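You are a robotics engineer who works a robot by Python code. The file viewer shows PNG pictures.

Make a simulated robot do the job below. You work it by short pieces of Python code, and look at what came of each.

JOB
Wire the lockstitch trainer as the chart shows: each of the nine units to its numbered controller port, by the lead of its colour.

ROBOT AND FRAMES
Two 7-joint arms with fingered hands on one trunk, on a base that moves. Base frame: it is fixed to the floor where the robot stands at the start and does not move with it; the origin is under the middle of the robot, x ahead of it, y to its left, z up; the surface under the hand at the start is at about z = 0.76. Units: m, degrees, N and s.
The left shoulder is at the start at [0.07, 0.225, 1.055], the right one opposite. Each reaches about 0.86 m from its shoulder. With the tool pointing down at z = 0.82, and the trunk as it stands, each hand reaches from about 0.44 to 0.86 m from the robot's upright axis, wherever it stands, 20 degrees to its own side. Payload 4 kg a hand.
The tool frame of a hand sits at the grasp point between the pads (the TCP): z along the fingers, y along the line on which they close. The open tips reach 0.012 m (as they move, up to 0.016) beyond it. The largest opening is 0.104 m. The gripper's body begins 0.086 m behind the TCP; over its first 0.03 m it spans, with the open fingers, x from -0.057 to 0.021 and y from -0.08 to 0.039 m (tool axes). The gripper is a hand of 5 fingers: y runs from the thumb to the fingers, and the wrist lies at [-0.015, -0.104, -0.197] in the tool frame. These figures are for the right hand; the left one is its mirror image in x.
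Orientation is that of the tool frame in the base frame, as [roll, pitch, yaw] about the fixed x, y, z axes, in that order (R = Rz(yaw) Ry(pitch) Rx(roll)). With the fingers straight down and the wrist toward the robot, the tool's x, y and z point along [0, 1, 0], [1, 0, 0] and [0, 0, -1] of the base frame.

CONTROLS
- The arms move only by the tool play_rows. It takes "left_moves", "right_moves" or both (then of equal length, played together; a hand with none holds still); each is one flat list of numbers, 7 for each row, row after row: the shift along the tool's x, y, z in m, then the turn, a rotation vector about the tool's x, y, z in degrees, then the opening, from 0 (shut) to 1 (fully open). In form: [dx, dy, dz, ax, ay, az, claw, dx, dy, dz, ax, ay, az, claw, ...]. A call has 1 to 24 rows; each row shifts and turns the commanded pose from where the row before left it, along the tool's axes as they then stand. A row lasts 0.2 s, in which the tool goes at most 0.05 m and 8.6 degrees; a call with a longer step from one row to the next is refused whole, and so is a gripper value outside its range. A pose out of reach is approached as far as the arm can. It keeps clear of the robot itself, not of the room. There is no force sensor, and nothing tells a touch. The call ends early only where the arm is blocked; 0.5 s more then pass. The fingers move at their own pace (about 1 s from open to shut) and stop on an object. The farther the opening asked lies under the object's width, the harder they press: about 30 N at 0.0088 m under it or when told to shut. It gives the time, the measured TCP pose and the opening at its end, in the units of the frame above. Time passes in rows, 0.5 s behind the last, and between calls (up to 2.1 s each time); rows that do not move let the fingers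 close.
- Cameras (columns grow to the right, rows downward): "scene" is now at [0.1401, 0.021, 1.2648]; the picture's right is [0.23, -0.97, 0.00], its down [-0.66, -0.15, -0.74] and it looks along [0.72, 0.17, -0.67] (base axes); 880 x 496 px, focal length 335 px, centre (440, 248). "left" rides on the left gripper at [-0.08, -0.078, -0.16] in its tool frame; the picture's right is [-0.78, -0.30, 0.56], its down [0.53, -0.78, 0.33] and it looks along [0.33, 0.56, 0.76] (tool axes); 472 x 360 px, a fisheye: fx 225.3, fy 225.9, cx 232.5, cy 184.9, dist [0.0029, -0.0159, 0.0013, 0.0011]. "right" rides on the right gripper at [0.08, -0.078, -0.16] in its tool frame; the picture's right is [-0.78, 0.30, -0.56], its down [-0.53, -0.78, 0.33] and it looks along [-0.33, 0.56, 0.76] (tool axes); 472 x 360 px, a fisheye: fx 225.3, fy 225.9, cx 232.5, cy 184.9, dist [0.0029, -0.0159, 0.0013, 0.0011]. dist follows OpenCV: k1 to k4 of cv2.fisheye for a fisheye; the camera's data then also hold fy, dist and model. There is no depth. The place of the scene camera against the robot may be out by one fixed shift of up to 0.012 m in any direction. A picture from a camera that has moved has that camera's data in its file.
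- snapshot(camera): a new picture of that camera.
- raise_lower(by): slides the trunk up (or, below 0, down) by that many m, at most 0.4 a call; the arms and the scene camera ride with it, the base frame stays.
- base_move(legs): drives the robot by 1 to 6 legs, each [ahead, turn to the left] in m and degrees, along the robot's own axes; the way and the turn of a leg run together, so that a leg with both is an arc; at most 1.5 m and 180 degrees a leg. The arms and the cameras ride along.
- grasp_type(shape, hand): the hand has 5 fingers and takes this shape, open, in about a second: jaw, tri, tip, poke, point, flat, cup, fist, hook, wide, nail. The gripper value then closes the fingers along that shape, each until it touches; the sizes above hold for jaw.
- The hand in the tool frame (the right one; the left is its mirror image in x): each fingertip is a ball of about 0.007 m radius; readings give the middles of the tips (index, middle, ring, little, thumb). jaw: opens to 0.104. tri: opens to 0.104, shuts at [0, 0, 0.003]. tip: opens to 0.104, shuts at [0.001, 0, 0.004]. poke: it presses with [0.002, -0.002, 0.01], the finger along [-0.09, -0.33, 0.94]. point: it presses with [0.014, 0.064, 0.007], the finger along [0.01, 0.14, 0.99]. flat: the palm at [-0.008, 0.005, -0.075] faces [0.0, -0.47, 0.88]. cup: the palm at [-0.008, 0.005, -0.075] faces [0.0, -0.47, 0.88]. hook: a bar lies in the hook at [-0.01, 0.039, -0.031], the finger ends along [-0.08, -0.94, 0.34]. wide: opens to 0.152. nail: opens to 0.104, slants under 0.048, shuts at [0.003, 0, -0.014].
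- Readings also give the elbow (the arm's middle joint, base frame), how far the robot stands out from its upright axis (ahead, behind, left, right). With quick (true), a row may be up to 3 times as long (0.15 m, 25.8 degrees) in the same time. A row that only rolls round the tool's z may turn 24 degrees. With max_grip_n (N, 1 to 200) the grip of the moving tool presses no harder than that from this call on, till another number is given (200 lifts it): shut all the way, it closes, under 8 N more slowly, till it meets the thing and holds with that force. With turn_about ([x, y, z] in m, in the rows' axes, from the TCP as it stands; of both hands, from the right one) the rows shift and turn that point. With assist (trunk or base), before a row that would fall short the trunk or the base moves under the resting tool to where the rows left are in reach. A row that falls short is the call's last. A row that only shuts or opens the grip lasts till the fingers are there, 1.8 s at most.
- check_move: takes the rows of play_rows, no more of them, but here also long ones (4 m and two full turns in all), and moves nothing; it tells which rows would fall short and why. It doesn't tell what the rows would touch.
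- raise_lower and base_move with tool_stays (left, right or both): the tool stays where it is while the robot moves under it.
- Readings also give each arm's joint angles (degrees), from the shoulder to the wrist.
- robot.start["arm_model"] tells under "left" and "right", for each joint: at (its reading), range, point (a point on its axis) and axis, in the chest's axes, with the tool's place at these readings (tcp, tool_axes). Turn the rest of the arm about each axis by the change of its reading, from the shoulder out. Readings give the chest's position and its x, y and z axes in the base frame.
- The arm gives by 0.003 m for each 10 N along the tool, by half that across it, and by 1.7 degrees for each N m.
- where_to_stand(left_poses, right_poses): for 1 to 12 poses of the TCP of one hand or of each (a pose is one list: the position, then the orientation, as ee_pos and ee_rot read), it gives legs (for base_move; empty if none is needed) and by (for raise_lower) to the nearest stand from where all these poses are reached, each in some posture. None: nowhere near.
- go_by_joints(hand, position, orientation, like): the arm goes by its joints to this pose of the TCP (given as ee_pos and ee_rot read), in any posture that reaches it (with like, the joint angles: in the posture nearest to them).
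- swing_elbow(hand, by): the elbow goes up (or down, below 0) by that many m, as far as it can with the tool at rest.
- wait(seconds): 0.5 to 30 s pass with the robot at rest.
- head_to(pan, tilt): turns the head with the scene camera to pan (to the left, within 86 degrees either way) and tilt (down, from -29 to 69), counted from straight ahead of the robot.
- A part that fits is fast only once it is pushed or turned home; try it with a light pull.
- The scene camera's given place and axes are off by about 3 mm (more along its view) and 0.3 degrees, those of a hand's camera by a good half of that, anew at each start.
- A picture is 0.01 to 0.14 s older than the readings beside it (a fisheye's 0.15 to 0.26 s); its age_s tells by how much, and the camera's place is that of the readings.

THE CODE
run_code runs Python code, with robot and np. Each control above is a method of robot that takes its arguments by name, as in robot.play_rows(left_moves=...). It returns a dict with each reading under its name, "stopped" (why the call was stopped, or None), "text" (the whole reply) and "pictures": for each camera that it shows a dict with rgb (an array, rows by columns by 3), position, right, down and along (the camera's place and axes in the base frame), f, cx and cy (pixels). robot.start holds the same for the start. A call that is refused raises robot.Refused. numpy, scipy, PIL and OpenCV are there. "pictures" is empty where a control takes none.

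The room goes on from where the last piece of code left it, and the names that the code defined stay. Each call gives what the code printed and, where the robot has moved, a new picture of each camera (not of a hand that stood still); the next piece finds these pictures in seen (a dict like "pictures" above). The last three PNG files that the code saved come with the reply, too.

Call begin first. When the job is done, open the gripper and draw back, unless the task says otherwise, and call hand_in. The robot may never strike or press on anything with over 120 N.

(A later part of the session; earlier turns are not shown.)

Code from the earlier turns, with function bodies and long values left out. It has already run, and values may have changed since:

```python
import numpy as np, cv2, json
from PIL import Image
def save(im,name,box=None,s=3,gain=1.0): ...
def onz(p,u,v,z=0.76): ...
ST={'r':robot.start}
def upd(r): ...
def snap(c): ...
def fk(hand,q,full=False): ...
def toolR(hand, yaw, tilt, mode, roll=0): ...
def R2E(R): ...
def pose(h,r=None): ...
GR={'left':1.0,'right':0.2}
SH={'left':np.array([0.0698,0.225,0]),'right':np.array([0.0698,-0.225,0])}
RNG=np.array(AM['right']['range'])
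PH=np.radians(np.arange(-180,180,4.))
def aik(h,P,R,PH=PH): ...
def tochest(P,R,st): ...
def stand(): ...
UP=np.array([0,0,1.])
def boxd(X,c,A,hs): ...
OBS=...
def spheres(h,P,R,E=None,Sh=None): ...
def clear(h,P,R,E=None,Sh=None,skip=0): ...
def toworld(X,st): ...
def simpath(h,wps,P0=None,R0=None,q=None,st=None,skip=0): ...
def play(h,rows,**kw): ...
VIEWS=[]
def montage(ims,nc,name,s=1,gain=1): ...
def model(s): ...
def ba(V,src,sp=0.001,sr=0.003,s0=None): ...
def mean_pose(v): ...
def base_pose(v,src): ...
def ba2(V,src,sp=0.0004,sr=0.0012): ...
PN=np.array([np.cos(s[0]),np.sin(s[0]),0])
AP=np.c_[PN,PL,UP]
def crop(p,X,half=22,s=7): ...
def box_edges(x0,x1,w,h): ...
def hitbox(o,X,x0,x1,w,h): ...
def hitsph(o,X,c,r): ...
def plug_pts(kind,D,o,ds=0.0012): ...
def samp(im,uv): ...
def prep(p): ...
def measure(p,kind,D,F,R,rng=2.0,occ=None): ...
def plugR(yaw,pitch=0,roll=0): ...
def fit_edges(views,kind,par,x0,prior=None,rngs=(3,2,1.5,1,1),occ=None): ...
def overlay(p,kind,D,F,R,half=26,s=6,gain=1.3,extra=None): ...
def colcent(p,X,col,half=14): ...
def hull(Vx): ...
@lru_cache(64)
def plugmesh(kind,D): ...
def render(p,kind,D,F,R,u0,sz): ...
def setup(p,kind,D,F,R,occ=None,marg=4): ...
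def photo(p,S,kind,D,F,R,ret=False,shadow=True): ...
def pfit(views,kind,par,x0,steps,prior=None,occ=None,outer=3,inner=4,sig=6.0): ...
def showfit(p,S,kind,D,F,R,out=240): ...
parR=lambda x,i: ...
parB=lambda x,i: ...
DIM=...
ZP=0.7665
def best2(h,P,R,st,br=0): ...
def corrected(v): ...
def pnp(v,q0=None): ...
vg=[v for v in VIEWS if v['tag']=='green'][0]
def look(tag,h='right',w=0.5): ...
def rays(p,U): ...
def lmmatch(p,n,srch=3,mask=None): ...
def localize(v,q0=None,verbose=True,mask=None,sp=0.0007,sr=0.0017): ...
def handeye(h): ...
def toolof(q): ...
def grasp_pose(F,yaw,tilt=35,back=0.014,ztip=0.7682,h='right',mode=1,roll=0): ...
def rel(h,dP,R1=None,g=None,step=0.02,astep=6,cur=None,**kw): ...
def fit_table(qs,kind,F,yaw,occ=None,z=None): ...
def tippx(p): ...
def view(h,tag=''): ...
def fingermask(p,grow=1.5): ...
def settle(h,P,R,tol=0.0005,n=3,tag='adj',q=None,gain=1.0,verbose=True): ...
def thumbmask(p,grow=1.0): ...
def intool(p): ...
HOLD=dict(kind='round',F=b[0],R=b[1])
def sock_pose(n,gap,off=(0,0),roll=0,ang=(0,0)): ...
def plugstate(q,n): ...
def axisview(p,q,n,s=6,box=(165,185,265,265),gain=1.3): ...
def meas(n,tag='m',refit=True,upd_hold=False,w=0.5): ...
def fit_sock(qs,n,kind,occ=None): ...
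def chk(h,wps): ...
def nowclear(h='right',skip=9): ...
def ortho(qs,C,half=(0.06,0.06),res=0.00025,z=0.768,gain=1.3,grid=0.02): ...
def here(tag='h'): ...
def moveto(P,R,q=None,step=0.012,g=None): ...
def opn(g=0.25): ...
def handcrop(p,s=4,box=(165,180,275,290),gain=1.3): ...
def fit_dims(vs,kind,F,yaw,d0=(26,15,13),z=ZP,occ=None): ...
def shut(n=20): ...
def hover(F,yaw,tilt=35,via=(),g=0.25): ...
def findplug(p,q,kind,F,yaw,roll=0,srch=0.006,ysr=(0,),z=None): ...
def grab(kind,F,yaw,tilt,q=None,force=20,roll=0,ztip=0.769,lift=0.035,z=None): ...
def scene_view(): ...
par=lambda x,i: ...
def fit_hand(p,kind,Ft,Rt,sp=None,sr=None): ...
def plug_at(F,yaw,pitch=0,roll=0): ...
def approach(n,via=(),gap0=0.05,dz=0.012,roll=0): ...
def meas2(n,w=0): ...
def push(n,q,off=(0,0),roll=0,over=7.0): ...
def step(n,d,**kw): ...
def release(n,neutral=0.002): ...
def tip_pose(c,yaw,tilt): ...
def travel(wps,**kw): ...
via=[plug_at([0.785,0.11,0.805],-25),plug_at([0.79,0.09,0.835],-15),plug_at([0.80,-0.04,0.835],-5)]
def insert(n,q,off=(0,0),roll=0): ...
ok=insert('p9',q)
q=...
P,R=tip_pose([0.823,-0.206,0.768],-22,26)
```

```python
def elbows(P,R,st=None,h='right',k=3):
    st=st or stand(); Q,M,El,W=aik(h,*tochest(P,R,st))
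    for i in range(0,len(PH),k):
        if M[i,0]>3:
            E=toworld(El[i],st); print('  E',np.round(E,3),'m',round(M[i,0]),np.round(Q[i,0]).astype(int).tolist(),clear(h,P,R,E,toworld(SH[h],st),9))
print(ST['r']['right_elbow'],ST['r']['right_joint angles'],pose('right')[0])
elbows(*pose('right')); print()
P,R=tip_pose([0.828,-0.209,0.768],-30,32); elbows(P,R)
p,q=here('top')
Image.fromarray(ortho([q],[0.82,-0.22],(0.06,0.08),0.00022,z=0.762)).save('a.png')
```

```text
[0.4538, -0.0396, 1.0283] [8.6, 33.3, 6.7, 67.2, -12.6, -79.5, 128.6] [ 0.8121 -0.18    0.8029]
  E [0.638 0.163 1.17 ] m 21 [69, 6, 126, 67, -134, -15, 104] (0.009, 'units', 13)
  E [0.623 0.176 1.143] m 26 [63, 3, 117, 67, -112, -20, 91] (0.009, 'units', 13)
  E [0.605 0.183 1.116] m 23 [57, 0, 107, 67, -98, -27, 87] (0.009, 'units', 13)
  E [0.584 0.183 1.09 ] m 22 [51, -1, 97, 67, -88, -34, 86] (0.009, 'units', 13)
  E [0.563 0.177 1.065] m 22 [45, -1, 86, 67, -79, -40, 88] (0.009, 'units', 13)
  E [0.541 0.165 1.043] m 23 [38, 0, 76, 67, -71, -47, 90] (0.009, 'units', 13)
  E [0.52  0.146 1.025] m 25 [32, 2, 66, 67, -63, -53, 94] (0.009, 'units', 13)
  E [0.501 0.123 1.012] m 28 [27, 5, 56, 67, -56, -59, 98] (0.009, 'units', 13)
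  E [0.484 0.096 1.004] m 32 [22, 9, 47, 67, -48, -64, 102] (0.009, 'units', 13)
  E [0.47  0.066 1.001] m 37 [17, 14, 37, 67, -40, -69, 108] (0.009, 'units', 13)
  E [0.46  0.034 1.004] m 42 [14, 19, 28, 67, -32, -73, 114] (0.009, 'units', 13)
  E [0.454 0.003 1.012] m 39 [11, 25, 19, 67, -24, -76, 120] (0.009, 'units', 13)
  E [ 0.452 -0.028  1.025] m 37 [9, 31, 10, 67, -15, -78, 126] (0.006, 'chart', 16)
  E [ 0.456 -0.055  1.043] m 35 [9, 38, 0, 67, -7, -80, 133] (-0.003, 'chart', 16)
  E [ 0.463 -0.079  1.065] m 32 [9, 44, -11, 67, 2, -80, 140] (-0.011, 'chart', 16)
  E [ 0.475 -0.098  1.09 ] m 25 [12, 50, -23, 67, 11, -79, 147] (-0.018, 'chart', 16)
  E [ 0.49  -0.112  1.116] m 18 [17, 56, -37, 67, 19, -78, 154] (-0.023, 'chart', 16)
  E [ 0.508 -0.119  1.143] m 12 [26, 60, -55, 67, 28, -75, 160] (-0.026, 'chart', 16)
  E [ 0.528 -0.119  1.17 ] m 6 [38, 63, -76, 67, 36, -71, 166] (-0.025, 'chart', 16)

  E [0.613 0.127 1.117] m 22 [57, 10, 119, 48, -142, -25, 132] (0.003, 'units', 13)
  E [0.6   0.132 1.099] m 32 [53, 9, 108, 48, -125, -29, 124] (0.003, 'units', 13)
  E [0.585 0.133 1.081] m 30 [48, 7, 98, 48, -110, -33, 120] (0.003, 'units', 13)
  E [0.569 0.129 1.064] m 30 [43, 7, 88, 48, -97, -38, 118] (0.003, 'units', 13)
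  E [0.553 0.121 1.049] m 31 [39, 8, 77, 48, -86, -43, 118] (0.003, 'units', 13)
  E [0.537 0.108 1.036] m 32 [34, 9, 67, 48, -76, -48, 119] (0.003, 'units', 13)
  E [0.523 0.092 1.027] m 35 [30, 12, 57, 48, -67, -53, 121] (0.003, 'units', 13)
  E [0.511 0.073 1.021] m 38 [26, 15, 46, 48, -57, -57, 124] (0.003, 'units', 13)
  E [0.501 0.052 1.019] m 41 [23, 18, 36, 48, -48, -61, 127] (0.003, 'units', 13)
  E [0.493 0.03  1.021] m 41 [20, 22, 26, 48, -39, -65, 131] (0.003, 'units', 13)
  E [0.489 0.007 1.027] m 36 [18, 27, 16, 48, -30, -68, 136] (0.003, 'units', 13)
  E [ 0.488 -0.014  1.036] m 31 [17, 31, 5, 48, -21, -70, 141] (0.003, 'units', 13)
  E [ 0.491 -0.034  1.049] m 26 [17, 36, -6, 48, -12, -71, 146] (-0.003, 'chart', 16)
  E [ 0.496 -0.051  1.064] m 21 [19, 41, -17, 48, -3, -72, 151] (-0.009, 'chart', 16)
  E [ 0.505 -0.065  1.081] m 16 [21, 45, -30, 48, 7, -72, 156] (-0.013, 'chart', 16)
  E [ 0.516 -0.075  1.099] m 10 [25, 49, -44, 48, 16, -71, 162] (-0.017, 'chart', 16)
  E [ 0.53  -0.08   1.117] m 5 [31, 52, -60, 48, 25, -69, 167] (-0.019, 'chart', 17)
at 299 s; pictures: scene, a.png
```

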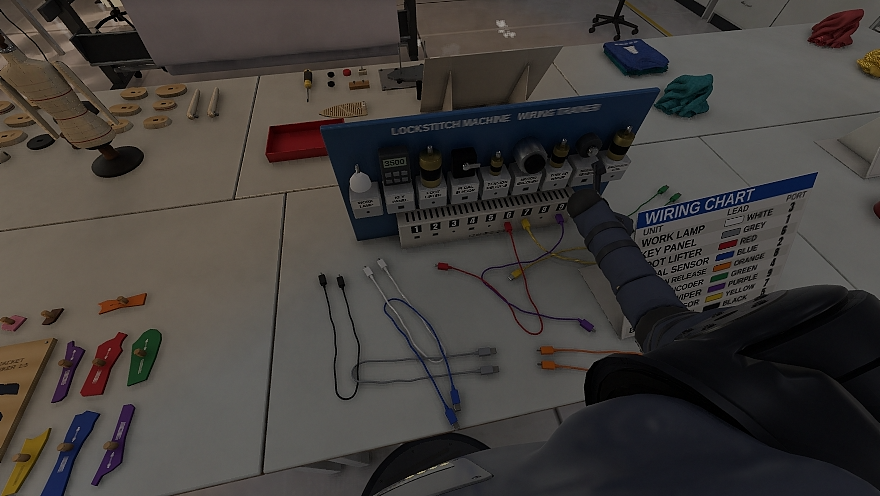

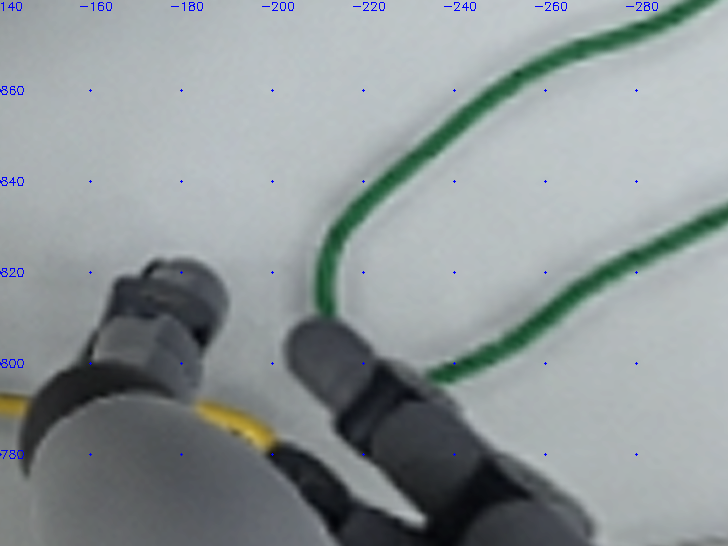

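```python
r=upd(robot.swing_elbow(hand='right',by=-0.026)); print(r['text'][:200].split('\n')[0],r['right_elbow'],nowclear())
P,R=tip_pose([0.824,-0.2125,0.7675],-24,31)
print(simpath('right',[(P+UP*0.015,R),(P,R)],skip=9))
travel([(P+UP*0.015,R)],chunk=1,step=0.02,cmin=0.004); p,q=here(); print(ST['r']['right_elbow'])
moveto(P,R,q,0.006); p,q=here(); print((toolof(q)[0]-P)*1000,nowclear(),ST['r']['right_elbow']); montage([handcrop(p)],1,'a.png')
```

```text
clock: 300.0 [0.4545, 0.0067, 1.007] (0.008, 'units', 13)
{'ok': np.True_, 'margin': 44, 'jump': 9, 'clear': (-0.001, 'chart', 16), 'q': array([ 14.,  26.,  20.,  54., -29., -65., 128.])}
Traceback (most recent call last):
  File "code69", line 5, in <module>
    travel([(P+UP*0.015,R)],chunk=1,step=0.02,cmin=0.004); p,q=here(); print(ST['r']['right_elbow'])
    ~~~~~~^^^^^^^^^^^^^^^^^^^^^^^^^^^^^^^^^^^^^^^^^^^^^^^
  File "code64", line 5, in travel
    kw['cmin']=min(kw.get('cmin',1),CMIN[0]); return _travel(wps,**kw)
                                                     ~~~~~~~^^^^^^^^^^
  File "code41", line 6, in travel
    if not s['ok'] or s['clear'][0]<cmin: raise RuntimeError('path: %s'%s)
                                          ^^^^^^^^^^^^^^^^^^^^^^^^^^^^^^^^
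RuntimeError: path: {'ok': np.True_, 'margin': 46, 'jump': 9, 'clear': (-0.001, 'chart', 16), 'q': array([ 13.,  26.,  20.,  58., -28., -67., 126.])}
at 300 s; pictures: scene
```

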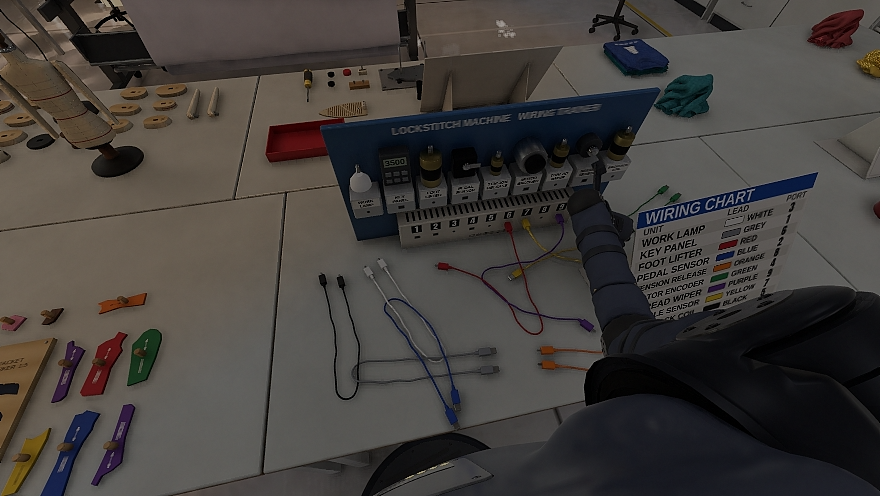

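```python
def set_elbow(ytarget=None,q3=None,h='right'):
    P,R=pose(h); st=stand(); Q,M,El,W=aik(h,*tochest(P,R,st)); q=np.array(ST['r'][h+'_joint angles'])
    b=int(np.linalg.norm(Q-q,axis=-1).min(0).argmin()); ok=M[:,b]>5
    i=np.argmin(np.where(ok,np.abs(Q[:,b,2]-q3),1e9)); qm=(q+Q[i,b])/2; pm=toworld(fk(h,qm)[0],st); print(' to',np.round(Q[i,b]),'mid dev',np.round((pm-P)*1000))
    r=upd(robot.go_by_joints(hand=h,position=P.tolist(),orientation=R2E(R).tolist(),like=Q[i,b].tolist())); print(' now',np.round(r[h+'_joint angles']),r[h+'_elbow'])
Pn,Rn=pose('right')
travel([(Pn+[-0.03,0.07,0.03],Rn)],cmin=0.004,chunk=2)
set_elbow(q3=55)
print(simpath('right',[(P+UP*0.03+[-0.012,0.03,0],R),(P+UP*0.015,R),(P,R)],skip=9))
```

```text
travel err [-2.1  0.8 -3.3] [-0.2  0.1 -0.1] q [6, 17, 18, 85, -29, -88, 118] clear (0.027, 'units', 13)
 to [ 25.  -9.  55.  85. -60. -64.  94.] mid dev [ 22. -14.  23.]
 now [ 14.   1.  38.  85. -47. -76. 104.] [0.4348, 0.1287, 0.9814]
{'ok': np.True_, 'margin': 27, 'jump': 10, 'clear': (0.014, 'units', 13), 'q': array([ 21.,  15.,  42.,  53., -48., -56., 117.])}
at 303 s; pictures: scene, right
```

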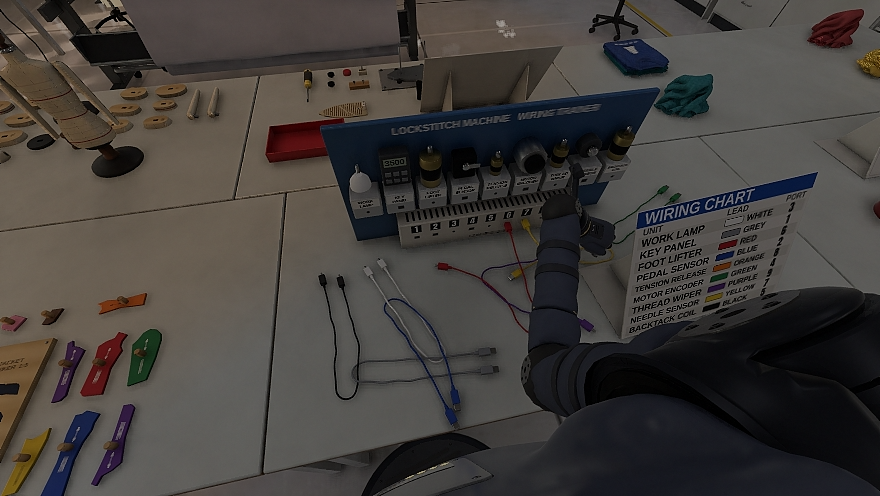

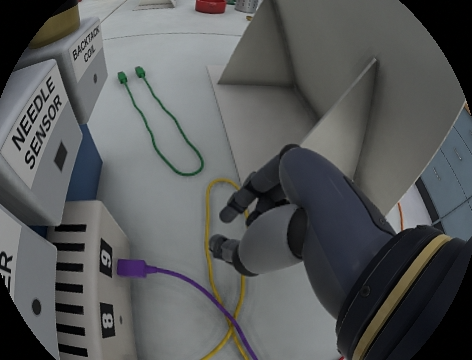

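```python
travel([(P+UP*0.03+[-0.012,0.03,0],R),(P+UP*0.015,R)],chunk=2,step=0.025,cmin=0.004); p,q=here(); print(ST['r']['right_elbow'])
moveto(P,R,q,0.006); p,q=here(); print((toolof(q)[0]-P)*1000,nowclear(),ST['r']['right_elbow']); montage([handcrop(p)],1,'a.png')
```

```text
travel err [ 0.1 -0.7 -1.1] [ 0.2  0.2 -0. ] q [17, 19, 34, 58, -39, -63, 118] clear (0.01, 'chart', 16)
[0.4746, 0.0354, 1.0106]
[0.2358 0.5495 2.9475] (0.014, 'chart', 16) [0.4787, 0.037, 1.0083]
at 308 s; pictures: scene, right, a.png
```

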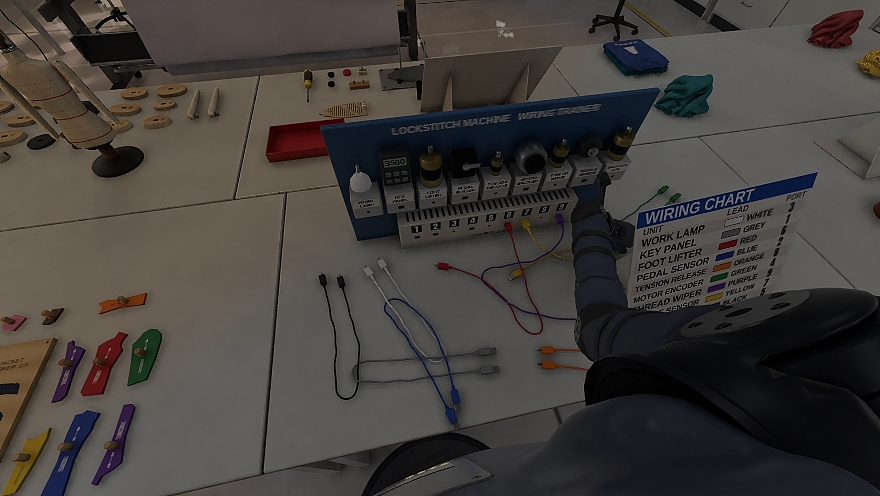

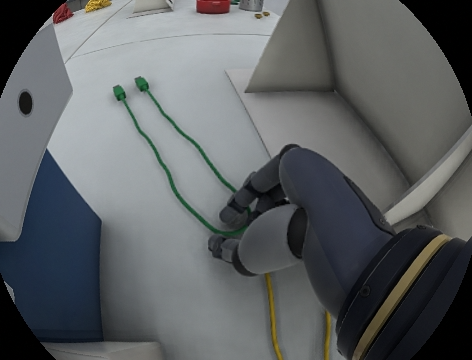

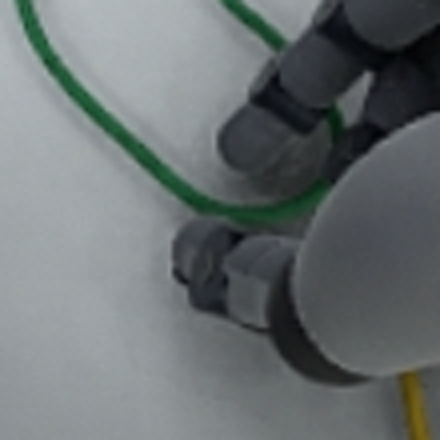

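```python
rel('right',-UP*0.004,step=0.002); p,q=here(); print((toolof(q)[0]-P)*1000,p['tips'][0],p['tips'][4]); ims=[handcrop(p)]
r=play('right',[[0,0,0,0,0,0,0.05]],max_grip_n=5); r=play('right',[[0,0,0,0,0,0,0.0]],max_grip_n=5); GR['right']=0.0
p,q=here(); print((toolof(q)[0]-P)*1000,p['w'],p['tips'][0],p['tips'][4]); ims.append(handcrop(p))
rel('right',UP*0.02+[0,0.008,0],step=0.005); p,q=here(); print((toolof(q)[0]-P)*1000,p['w'],p['tips'][0],p['tips'][4]); ims.append(handcrop(p))
montage(ims,3,'a.png')
```

```text
[0.9503 1.4576 0.7799] [0.0017, 0.0055, 0.0023] [0.0022, -0.0104, 0.0014]
[ 1.5131  0.7348 -0.2633] 0.0088 [0.0022, 0.0052, 0.0024] [0.0024, -0.0078, 0.0012]
[ 0.06    8.3211 17.9192] 0.0 [0.002, 0.003, 0.0036] [0.0001, -0.0094, 0.0039]
at 318 s; pictures: scene, right, a.png
```

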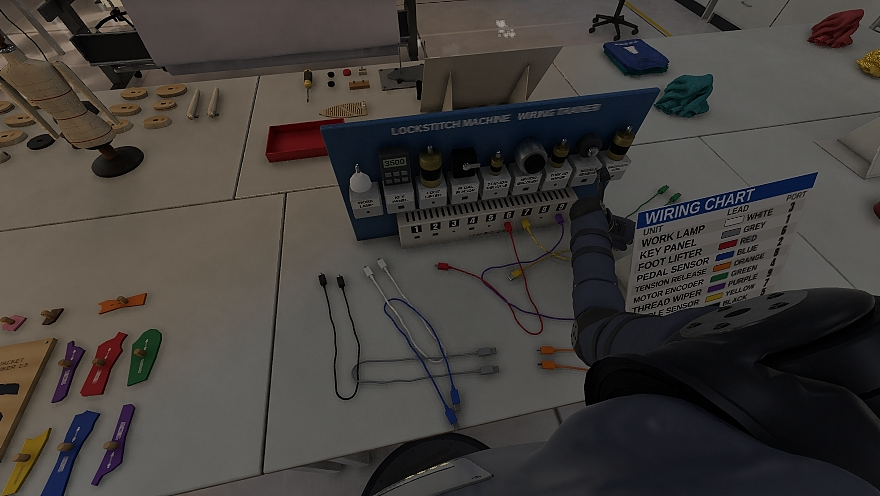

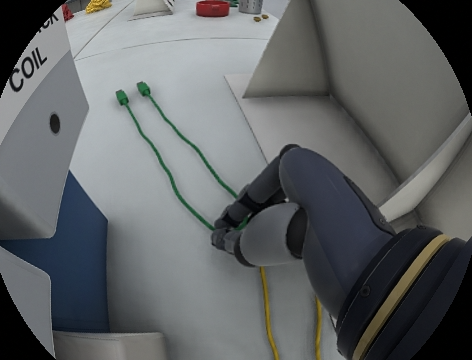

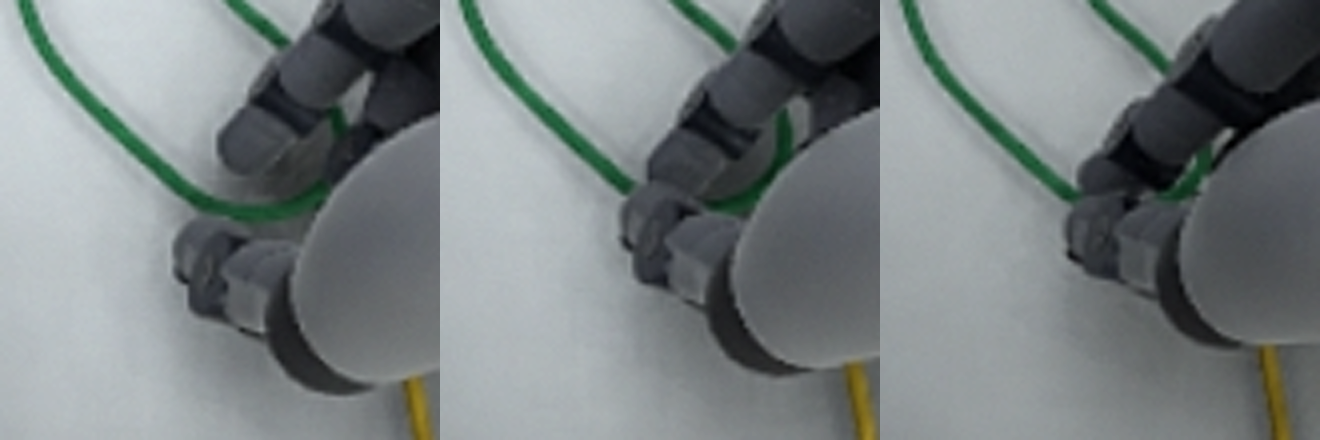

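```python
travel([tip_pose([0.805,-0.15,0.82],-22,31),tip_pose([0.78,-0.07,0.87],-15,35)],step=0.015,chunk=3,cmin=0.004)
p,q=here(); print(p['w'],p['tips'][0],p['tips'][4])
```

```text
travel err [-0.7 -1.2 -1.9] [0.  0.4 0.4] q [0, 12, 18, 100, -34, -84, 116] clear (0.025, 'units', 13)
0.0 [0.0018, 0.0037, 0.0044] [-0.0014, -0.0077, 0.0041]
at 327 s; pictures: scene, right
```

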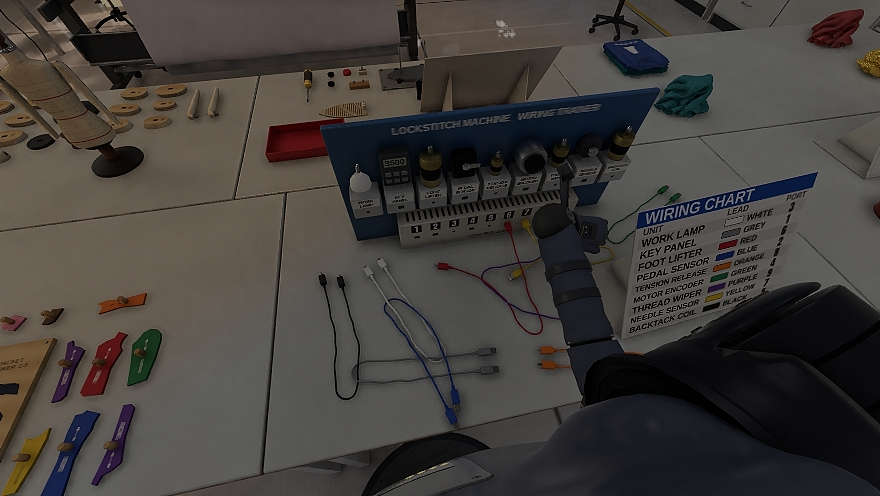

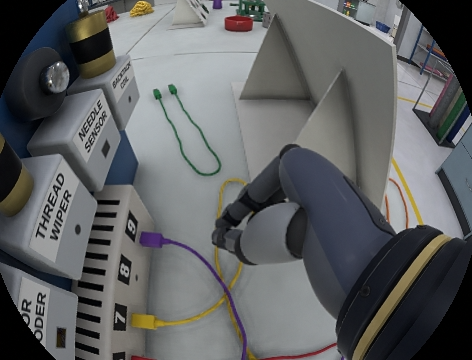

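```python
opn(0.25)
p,q=here('g1'); gv=[q]+[v['loc'] for v in VIEWS if 'loc' in v and v['tag'] in('t6','t5','after_p9')]+[corrected(vg)]
Image.fromarray(ortho([corrected(vg)],[0.95,-0.46],(0.05,0.06),0.0003)).save('a.png')
cam69=dict(position=np.array([0.135,0,1.235]),right=np.array([0,-1.,0]),down=np.array([-np.sin(np.radians(69)),0,-np.cos(np.radians(69))]),along=np.array([np.cos(np.radians(69)),0,-np.sin(np.radians(69))]),f=334.8,cx=440,cy=248)
for uv in [(622,264),(645,260),(283,288),(255,291)]: print('foot',onz(cam69,*uv,0.0))
for uv in [(850,150),(130,200),(50,200)]: print('top',onz(cam69,*uv,0.74))
res=[]
Fg=np.array([0.937,-0.479,ZP])
for st in [(x,y,hd,z) for x in (0.15,0.2) for y in (-0.3,-0.4,-0.5) for hd in (0,30,60,90) for z in (1.25,1.32,1.40)]:
    for mode,tilt in ((-1,0),(-1,20),(-1,-15)):
        P,R=grasp_pose(Fg,-55,tilt,ztip=0.769,mode=mode); o=aik('right',*tochest(P,R,st))
        if o is None: continue
        Q,M,El,W=o; b=None
        for i in range(0,len(PH),2):
            m=min(M[i,0],Q[i,0,3]-15)
            if m>12:
                X,rad=spheres('right',P,R,toworld(El[i],st),toworld(SH['right'],st)); c=(boxd(X,*OBS['chart'])-rad).min()
                if b is None or c>b[0]: b=(round(c,3),round(m),st,tilt,np.round(Q[i,0]).astype(int).tolist())
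        if b: res.append(b)
res.sort(key=lambda a:-a[0])
for a in res[:14]: print(a)
```

```text
foot [ 0.5426 -0.7062  0.    ]
foot [ 0.559 -0.799  0.   ]
foot [0.4472 0.5931 0.    ]
foot [0.4356 0.6966 0.    ]
top [ 0.5123 -0.7315  0.74  ]
top [0.4112 0.5195 0.74  ]
top [0.4112 0.6536 0.74  ]
(np.float64(0.083), 38, (0.2, -0.5, 30, 1.25), -15, [58, 44, -89, 53, 107, -23, -9])
(np.float64(0.083), 42, (0.2, -0.5, 60, 1.25), -15, [-24, 76, -15, 73, 122, -12, -19])
(np.float64(0.074), 33, (0.2, -0.5, 60, 1.32), -15, [-7, 64, -26, 58, 131, -16, -38])
(np.float64(0.069), 42, (0.15, -0.5, 60, 1.25), -15, [-7, 68, -16, 57, 117, -26, -26])
(np.float64(0.069), 40, (0.2, -0.4, 30, 1.25), -15, [45, 53, -67, 55, 108, -30, -23])
(np.float64(0.063), 15, (0.2, -0.5, 30, 1.32), -15, [52, 32, -87, 30, 134, -24, -39])
(np.float64(0.062), 18, (0.2, -0.4, 60, 1.25), -15, [-48, 69, 12, 68, 143, -22, -48])
(np.float64(0.052), 17, (0.15, -0.5, 60, 1.32), -15, [13, 61, -43, 37, 147, -26, -53])
(np.float64(0.052), 19, (0.2, -0.4, 60, 1.32), -15, [2, 75, -66, 52, -145, -26, -99])
(np.float64(0.048), 16, (0.2, -0.4, 30, 1.32), -15, [49, 42, -87, 33, 148, -27, -54])
(np.float64(0.048), 47, (0.2, -0.5, 30, 1.25), 0, [55, 44, -82, 62, 56, -30, 29])
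(np.float64(0.048), 45, (0.2, -0.5, 60, 1.25), 0, [-21, 78, -19, 83, 40, -18, 57])
(np.float64(0.044), 15, (0.2, -0.5, 90, 1.25), -15, [-51, 28, 63, 65, 96, -44, -33])
(np.float64(0.042), 25, (0.15, -0.4, 60, 1.25), -15, [-25, 69, -2, 51, 139, -32, -50])
at 329 s; pictures: scene, right, a.png
```

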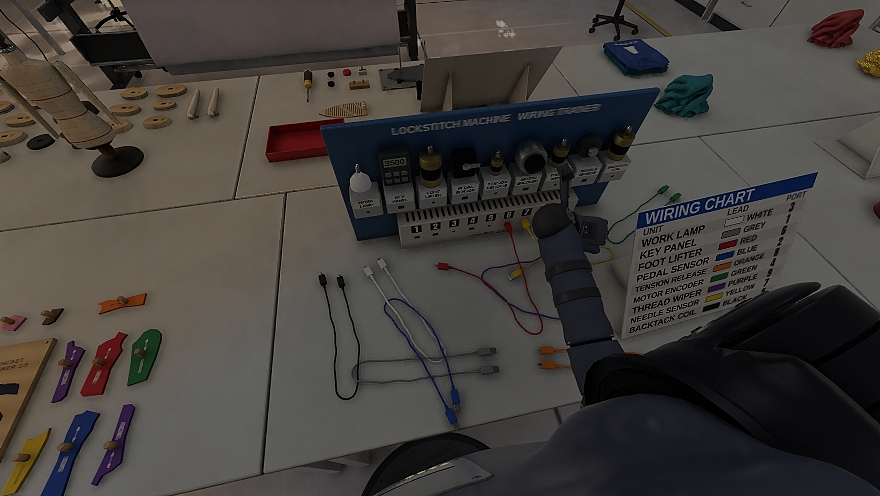

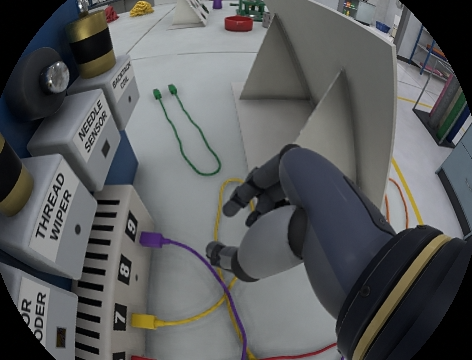

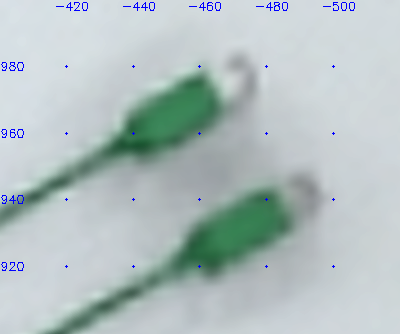

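```python
Fg=np.array([0.973,-0.464,ZP]); res=[]
for st in [(0.22,y,hd,z) for y in (-0.5,-0.56,-0.62) for hd in (60,75,91) for z in (1.2,1.25,1.3)]:
    for tilt in (0,-15):
        P,R=grasp_pose(Fg,-60,tilt,ztip=0.769,mode=-1); o=aik('right',*tochest(P,R,st))
        if o is None: continue
        Q,M,El,W=o; good=[]
        for i in range(len(PH)):
            if min(M[i,0],Q[i,0,3]-15)>10:
                X,rad=spheres('right',P,R,toworld(El[i],st),toworld(SH['right'],st)); good.append(((boxd(X,*OBS['chart'])-rad).min(),i))
        if good: c,i=max(good); res.append((round(c,3),round(min(good)[0],3),len(good),st,tilt,np.round(Q[i,0]).astype(int).tolist()))
for a in res:
    if a[3][3]==1.25: print(a)
travel([(np.array([0.70,0.05,0.98]),toolR('right',10,45,1)),(np.array([0.72,0.15,1.19]),toolR('right',50,55,1))])
upd(robot.head_to(pan=-86,tilt=35))
```

```text
(np.float64(0.055), np.float64(-0.044), 65, (0.22, -0.5, 60, 1.25), 0, [73, 81, -127, 80, 17, -15, 103])
(np.float64(0.085), np.float64(-0.06), 65, (0.22, -0.5, 60, 1.25), -15, [-5, 78, -36, 71, 114, -8, -3])
(np.float64(0.039), np.float64(-0.06), 53, (0.22, -0.5, 75, 1.25), 0, [-55, 55, 31, 81, 50, -26, 34])
(np.float64(0.071), np.float64(-0.06), 51, (0.22, -0.5, 75, 1.25), -15, [-55, 56, 30, 71, 106, -20, -12])
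(np.float64(0.052), np.float64(-0.059), 37, (0.22, -0.5, 91, 1.25), 0, [147, 87, 103, 76, -59, -39, -138])
(np.float64(0.052), np.float64(-0.06), 36, (0.22, -0.5, 91, 1.25), -15, [-46, 85, -68, 63, -77, -51, -112])
(np.float64(0.061), np.float64(-0.046), 65, (0.22, -0.56, 60, 1.25), 0, [46, 76, -89, 77, 35, -23, 77])
(np.float64(0.095), np.float64(-0.053), 66, (0.22, -0.56, 60, 1.25), -15, [8, 73, -41, 70, 79, -15, 28])
(np.float64(0.054), np.float64(-0.046), 58, (0.22, -0.56, 75, 1.25), 0, [-54, 71, 16, 81, 36, -22, 67])
(np.float64(0.087), np.float64(-0.06), 57, (0.22, -0.56, 75, 1.25), -15, [-55, 70, 15, 73, 109, -8, 3])
(np.float64(0.051), np.float64(-0.059), 44, (0.22, -0.56, 91, 1.25), 0, [131, 84, 126, 78, -53, -33, -144])
(np.float64(0.061), np.float64(-0.06), 39, (0.22, -0.56, 91, 1.25), -15, [-55, 37, 50, 68, 94, -30, -13])
(np.float64(0.066), np.float64(-0.056), 66, (0.22, -0.62, 60, 1.25), 0, [36, 68, -68, 73, 40, -32, 64])
(np.float64(0.102), np.float64(-0.039), 65, (0.22, -0.62, 60, 1.25), -15, [22, 67, -49, 67, 68, -20, 38])
(np.float64(0.062), np.float64(-0.045), 65, (0.22, -0.62, 75, 1.25), 0, [-29, 79, -13, 79, 33, -24, 79])
(np.float64(0.096), np.float64(-0.055), 65, (0.22, -0.62, 75, 1.25), -15, [-37, 68, 6, 72, 76, -15, 32])
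(np.float64(0.051), np.float64(-0.044), 50, (0.22, -0.62, 91, 1.25), 0, [152, 84, 118, 78, -43, -23, -160])
(np.float64(0.08), np.float64(-0.06), 45, (0.22, -0.62, 91, 1.25), -15, [-54, 44, 43, 69, 86, -25, 3])
Traceback (most recent call last):
  File "code75", line 14, in <module>
    travel([(np.array([0.70,0.05,0.98]),toolR('right',10,45,1)),(np.array([0.72,0.15,1.19]),toolR('right',50,55,1))])
    ~~~~~~^^^^^^^^^^^^^^^^^^^^^^^^^^^^^^^^^^^^^^^^^^^^^^^^^^^^^^^^^^^^^^^^^^^^^^^^^^^^^^^^^^^^^^^^^^^^^^^^^^^^^^^^^^^
  File "code64", line 5, in travel
    kw['cmin']=min(kw.get('cmin',1),CMIN[0]); return _travel(wps,**kw)
                                                     ~~~~~~~^^^^^^^^^^
  File "code41", line 6, in travel
    if not s['ok'] or s['clear'][0]<cmin: raise RuntimeError('path: %s'%s)
                                          ^^^^^^^^^^^^^^^^^^^^^^^^^^^^^^^^
RuntimeError: path: {'ok': np.False_, 'margin': -9, 'jump': 11, 'clear': (0.034, 'chart', 10), 'q': array([  5.,  32.,  20., 152.,  25., -97.,  91.])}
at 329 s; pictures: none, as the robot has not moved
```

```python
w=[(np.array([0.74,0.05,0.92]),toolR('right',10,40,1)),(np.array([0.72,0.22,0.98]),toolR('right',55,35,1)),(np.array([0.74,0.30,1.08]),toolR('right',95,15,1)),(np.array([0.76,0.30,1.2]),toolR('right',108,5,1))]
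print(simpath('right',w,skip=0)); chk('right',w)
travel(w,skip=0)
upd(robot.head_to(pan=-86,tilt=35)); print(ST['r']['right_elbow'],ST['r']['stands out'])
```

```text
{'ok': np.True_, 'margin': 6, 'jump': 10, 'clear': (0.042, 'chart', 10), 'q': array([  63.,   39.,  -37.,  118.,   53., -107.,   52.])}
check: every row is in reach
right 
 travel err [ 0.  -1.6  2.8] [ 0.2 -0.  -0.3] q [62, 37, -33, 118, 50, -109, 50] clear (0.087, 'units', 0)
[0.6286, 0.0111, 1.1821] [0.572, 0.27, 0.621, 0.492]
at 336 s; pictures: scene, right
```

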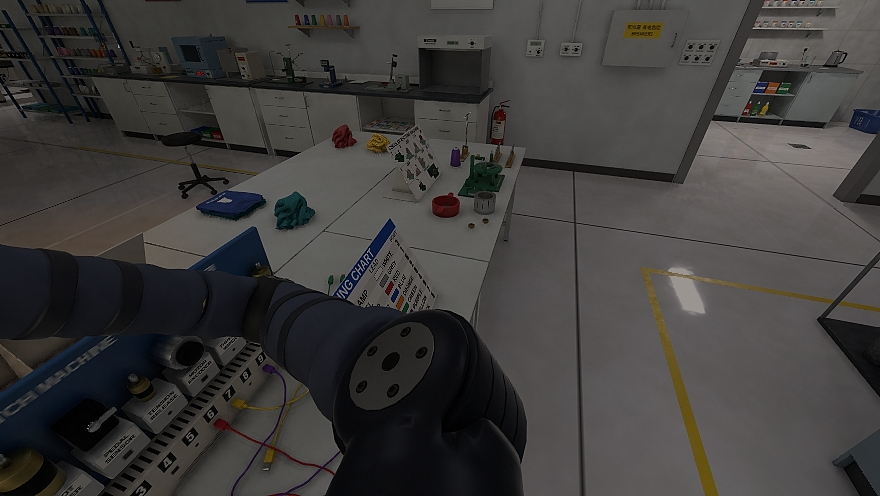

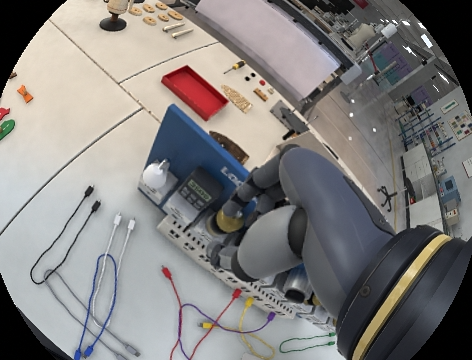

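```python
upd(robot.raise_lower(by=0.07))
r=upd(robot.base_move(legs=[[0,73.2]])); print(r['robot x, y, heading'])
upd(robot.head_to(pan=86,tilt=30)); pa=snap('scene'); save(pa['rgb'],'a.png',None,1,1.6)
x,y,hd=r['robot x, y, heading']; print(r['stands out'])
```

```text
[0.2018, 0.3068, 92.1]
[0.573, 0.27, 0.62, 0.495]
at 345 s; pictures: scene, right, left, a.png
```

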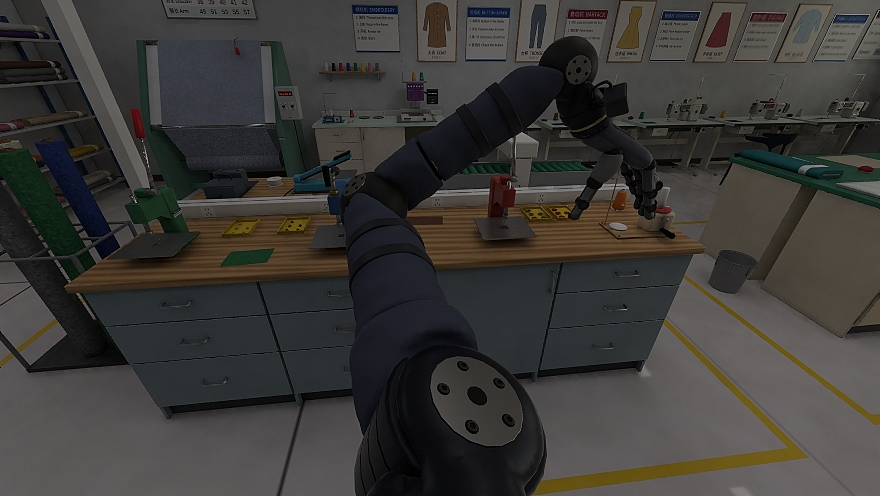

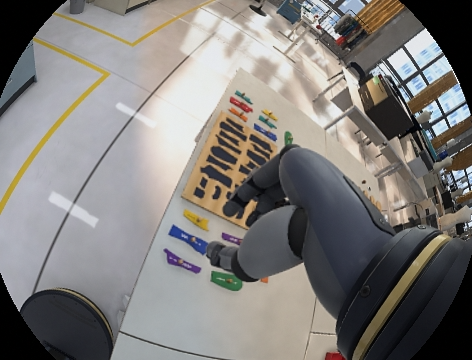

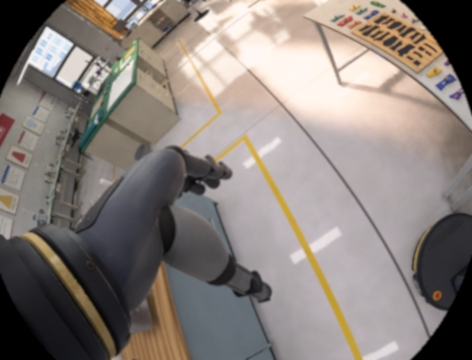

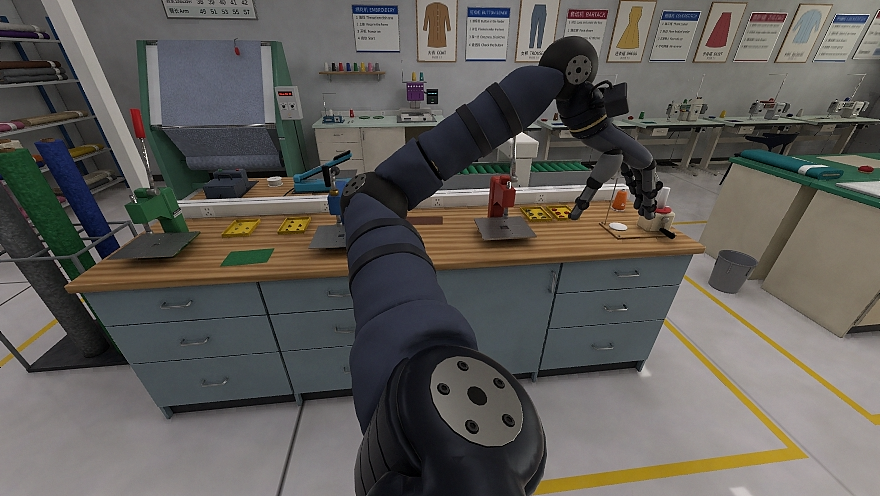

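```python
upd(robot.head_to(pan=-75,tilt=50))
r=upd(robot.base_move(legs=[[0,-1.2],[-0.86,0]])); print(r['robot x, y, heading'],r['stopped'])
r=upd(robot.base_move(legs=[[0,65-r['robot x, y, heading'][2]]])); print(r['robot x, y, heading'],pose('right')[0],r['right_elbow'],stand())
```

```text
[0.2114, -0.5638, 90.5] None
[0.2102, -0.5595, 65.0] [ 0.6024 -0.1613  1.272 ] [0.7211, -0.4541, 1.2563] (0.2116, -0.5601, np.float64(64.7930823719021), 1.3679)
at 355 s; pictures: scene, right, left
```

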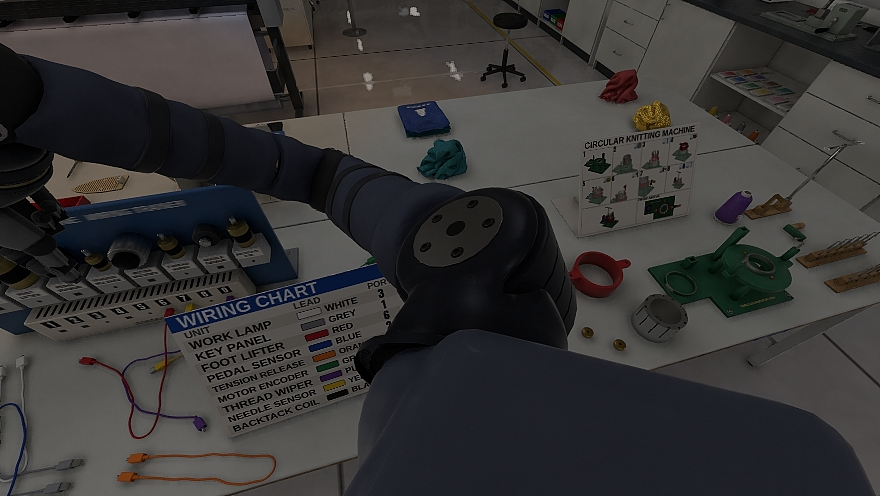

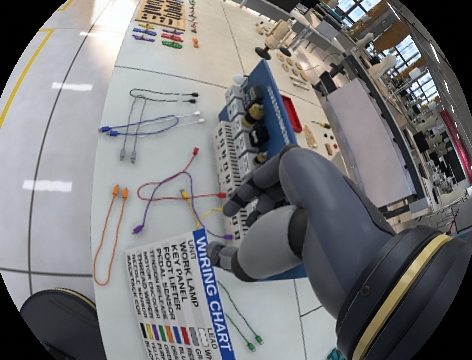

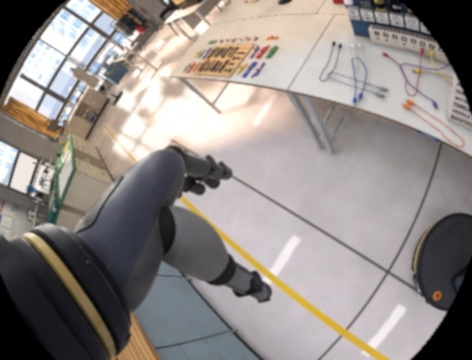

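```python
s_=seen['scene']
for n,uv in dict(ring=(597,285),k1=(578,237),k2=(690,214),kb=(552,200),drum=(660,330)).items(): print(n,onz(s_,*uv))
k1=onz(s_,578,237); k2=onz(s_,690,214); print(onz(s_,585,143,1.02))
OBS['knit']=(np.array([0.98,-1.15,0.9]),np.eye(3),np.array([0.16,0.2,0.15])); OBS['ring']=(np.array([0.7,-1.05,0.8]),np.eye(3),np.array([0.15,0.2,0.06]))
P,R=grasp_pose(Fg,-60,-15,ztip=0.769,mode=-1)
w1=[(np.array([0.80,-0.30,1.27]),toolR('right',140,15,1)),(np.array([0.93,-0.45,1.2]),R)]
print(simpath('right',w1)); chk('right',w1)
st2=stand()[:3]+(1.25,)
s=simpath('right',w1); print(simpath('right',[(P+UP*0.2,R),(P,R)],P0=np.array([0.93,-0.45,1.082]),R0=R,q=s['q'],st=st2,skip=9))
elbows(P,R,st2,k=4)
```

```text
ring [ 0.7642 -1.0697  0.76  ]
k1 [ 0.9473 -1.0971  0.76  ]
k2 [ 0.9782 -1.5219  0.76  ]
kb [ 1.1299 -1.0835  0.76  ]
drum [ 0.6047 -1.1648  0.76  ]
[ 1.0811 -1.0936  1.02  ]
{'ok': np.True_, 'margin': 10, 'jump': 10, 'clear': (0.153, 'board', 0), 'q': array([ -1.,  52.,  49., 103.,  53., -96.,  19.])}
check: every row is in reach
right 
{'ok': np.True_, 'margin': 24, 'jump': 7, 'clear': (0.052, 'chart', 17), 'q': array([ -2.,  33.,  38.,  69.,  47., -55., -10.])}
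  E [ 0.715 -0.425  1.16 ] m 11 [74, 29, 136, 69, -42, -59, -94] (0.016, 'chart', 17)
  E [ 0.691 -0.413  1.123] m 21 [67, 23, 126, 69, -33, -65, -85] (-0.01, 'chart', 18)
  E [ 0.667 -0.413  1.084] m 31 [59, 19, 116, 69, -23, -69, -76] (-0.041, 'chart', 18)
  E [ 0.644 -0.426  1.046] m 39 [50, 16, 105, 69, -13, -72, -67] (-0.055, 'chart', 18)
  E [ 0.624 -0.45   1.012] m 37 [41, 14, 94, 69, -3, -74, -57] (-0.053, 'chart', 18)
  E [ 0.61  -0.484  0.985] m 38 [32, 15, 83, 69, 7, -73, -47] (-0.05, 'chart', 18)
  E [ 0.601 -0.526  0.966] m 40 [23, 17, 72, 69, 17, -71, -38] (-0.038, 'chart', 18)
  E [ 0.599 -0.571  0.958] m 43 [14, 20, 61, 69, 27, -68, -29] (-0.009, 'chart', 18)
  E [ 0.604 -0.617  0.961] m 48 [7, 25, 51, 69, 36, -63, -20] (0.021, 'chart', 18)
  E [ 0.615 -0.659  0.974] m 54 [-1, 31, 41, 69, 45, -57, -12] (0.047, 'chart', 17)
  E [ 0.632 -0.696  0.997] m 59 [-7, 38, 31, 69, 54, -50, -4] (0.056, 'table', 9)
  E [ 0.653 -0.723  1.028] m 54 [-12, 46, 21, 69, 62, -42, 3] (0.056, 'table', 9)
  E [ 0.677 -0.738  1.064] m 50 [-16, 55, 11, 69, 70, -33, 9] (0.056, 'table', 9)
  E [ 0.701 -0.741  1.103] m 48 [-18, 63, -1, 69, 78, -24, 15] (0.056, 'table', 9)
  E [ 0.725 -0.732  1.142] m 52 [-14, 72, -18, 69, 87, -15, 18] (0.056, 'table', 9)
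  E [ 0.745 -0.71   1.177] m 57 [7, 80, -52, 69, 107, -6, 12] (0.056, 'table', 9)
  E [ 0.761 -0.678  1.206] m 30 [60, 81, -117, 69, -111, -5, -117] (0.056, 'table', 9)
at 355 s; pictures: scene
```

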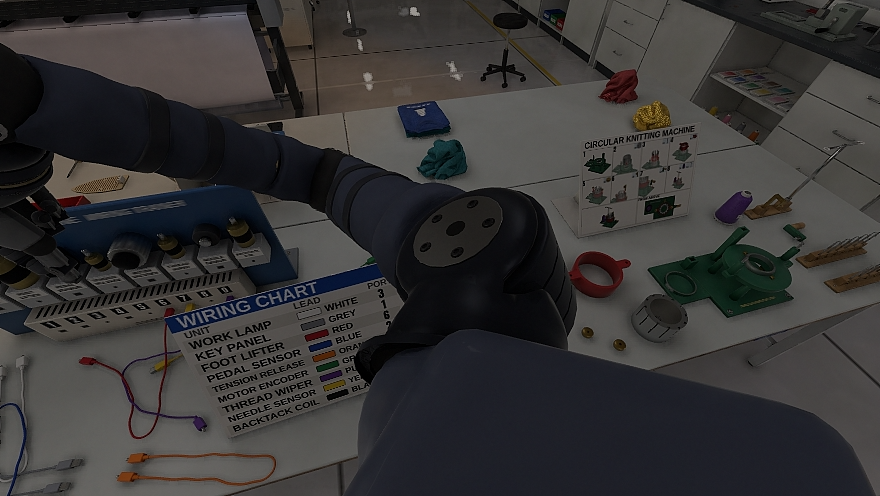

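```python
OBS['knit']=(np.array([1.04,-1.3,0.9]),np.eye(3),np.array([0.12,0.23,0.15]))
travel(w1); print(ST['r']['right_elbow'])
if ST['r']['right_elbow'][1]<-0.6:
    upd(robot.raise_lower(by=1.25-stand()[3])); print(nowclear())
    travel([(P+UP*0.15,R),(P+UP*0.03-plugR(-60)[:,0]*-0.03,R)],chunk=3,cmin=0.02); print(ST['r']['right_elbow'])
    p,q=here('top'); Image.fromarray(ortho([q],[0.955,-0.46],(0.05,0.06),0.00025)).save('a.png')
```

```text
travel err [1.1 0.  1.6] [0.1 0.1 0.4] q [39, 116, -57, 103, 101, -32, 33] clear (0.217, 'board', 9)
[0.6853, -0.791, 1.4788]
(0.196, 'chart', 11)
Traceback (most recent call last):
  File "code80", line 6, in <module>
    travel([(P+UP*0.15,R),(P+UP*0.03-plugR(-60)[:,0]*-0.03,R)],chunk=3,cmin=0.02); print(ST['r']['right_elbow'])
    ~~~~~~^^^^^^^^^^^^^^^^^^^^^^^^^^^^^^^^^^^^^^^^^^^^^^^^^^^^^^^^^^^^^^^^^^^^^^^
  File "code64", line 5, in travel
    kw['cmin']=min(kw.get('cmin',1),CMIN[0]); return _travel(wps,**kw)
                                                     ~~~~~~~^^^^^^^^^^
  File "code41", line 6, in travel
    if not s['ok'] or s['clear'][0]<cmin: raise RuntimeError('path: %s'%s)
                                          ^^^^^^^^^^^^^^^^^^^^^^^^^^^^^^^^
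RuntimeError: path: {'ok': np.False_, 'margin': 34, 'jump': 107, 'clear': (0.084, 'chart', 16), 'q': array([-10.,  43.,  34.,  70.,  59., -52.,  -5.])}
at 361 s; pictures: scene, right, left
```

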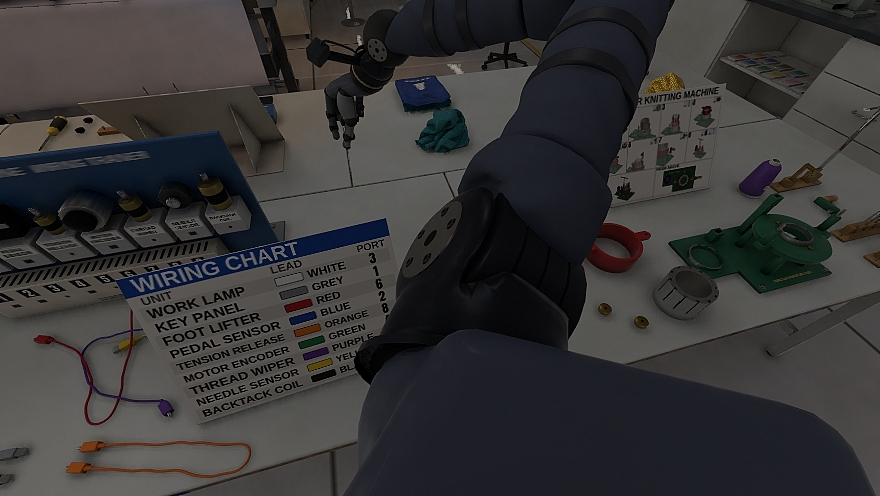

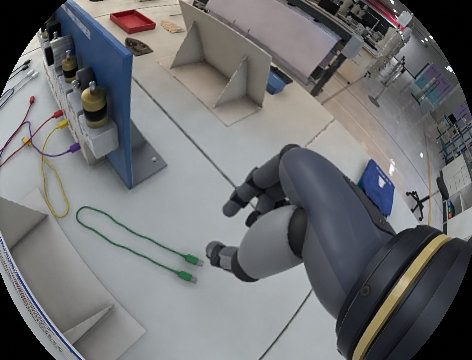

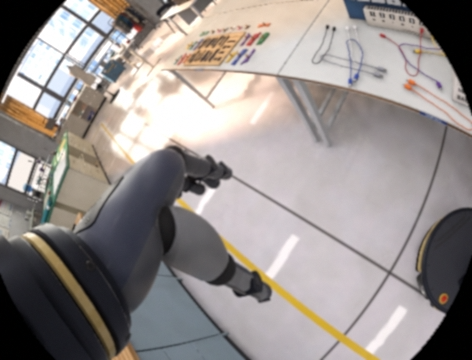

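```python
_aik=aik
def aik(h,P,R,PH=PH):
    o=_aik(h,P,R,PH)
    if o is None: return None
    Q,M,El,W=o; Q2=Q.copy(); wr=lambda a:(a+180)%360-180
    Q2[...,0]=wr(Q[...,0]+180); Q2[...,1]=wr(180-Q[...,1]); Q2[...,2]=wr(Q[...,2]+180)
    Q=np.concatenate([Q,Q2],1); return Q,np.minimum(Q-RNG[:,0],RNG[:,1]-Q).min(-1),El,W
w=[(P+UP*0.15,R),(P+UP*0.03+plugR(-60)[:,0]*0.03,R)]
print(simpath('right',w,skip=9)); chk('right',w)
travel(w,chunk=3); print(ST['r']['right_elbow'])
p,q=here('top'); Image.fromarray(ortho([q],[0.955,-0.46],(0.05,0.06),0.00025)).save('a.png')
```

```text
{'ok': np.False_, 'margin': 24, 'jump': 68, 'clear': (0.086, 'table', 9), 'q': array([-15.,  83., -27.,  70., 126.,  -9.,  -8.])}
check: every row is in reach
right 
Traceback (most recent call last):
  File "code81", line 11, in <module>
    travel(w,chunk=3); print(ST['r']['right_elbow'])
    ~~~~~~^^^^^^^^^^^
  File "code64", line 5, in travel
    kw['cmin']=min(kw.get('cmin',1),CMIN[0]); return _travel(wps,**kw)
                                                     ~~~~~~~^^^^^^^^^^
  File "code41", line 6, in travel
    if not s['ok'] or s['clear'][0]<cmin: raise RuntimeError('path: %s'%s)
                                          ^^^^^^^^^^^^^^^^^^^^^^^^^^^^^^^^
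RuntimeError: path: {'ok': np.False_, 'margin': 24, 'jump': 68, 'clear': (0.086, 'table', 9), 'q': array([-15.,  83., -27.,  70., 126.,  -9.,  -8.])}
at 361 s; pictures: scene
```

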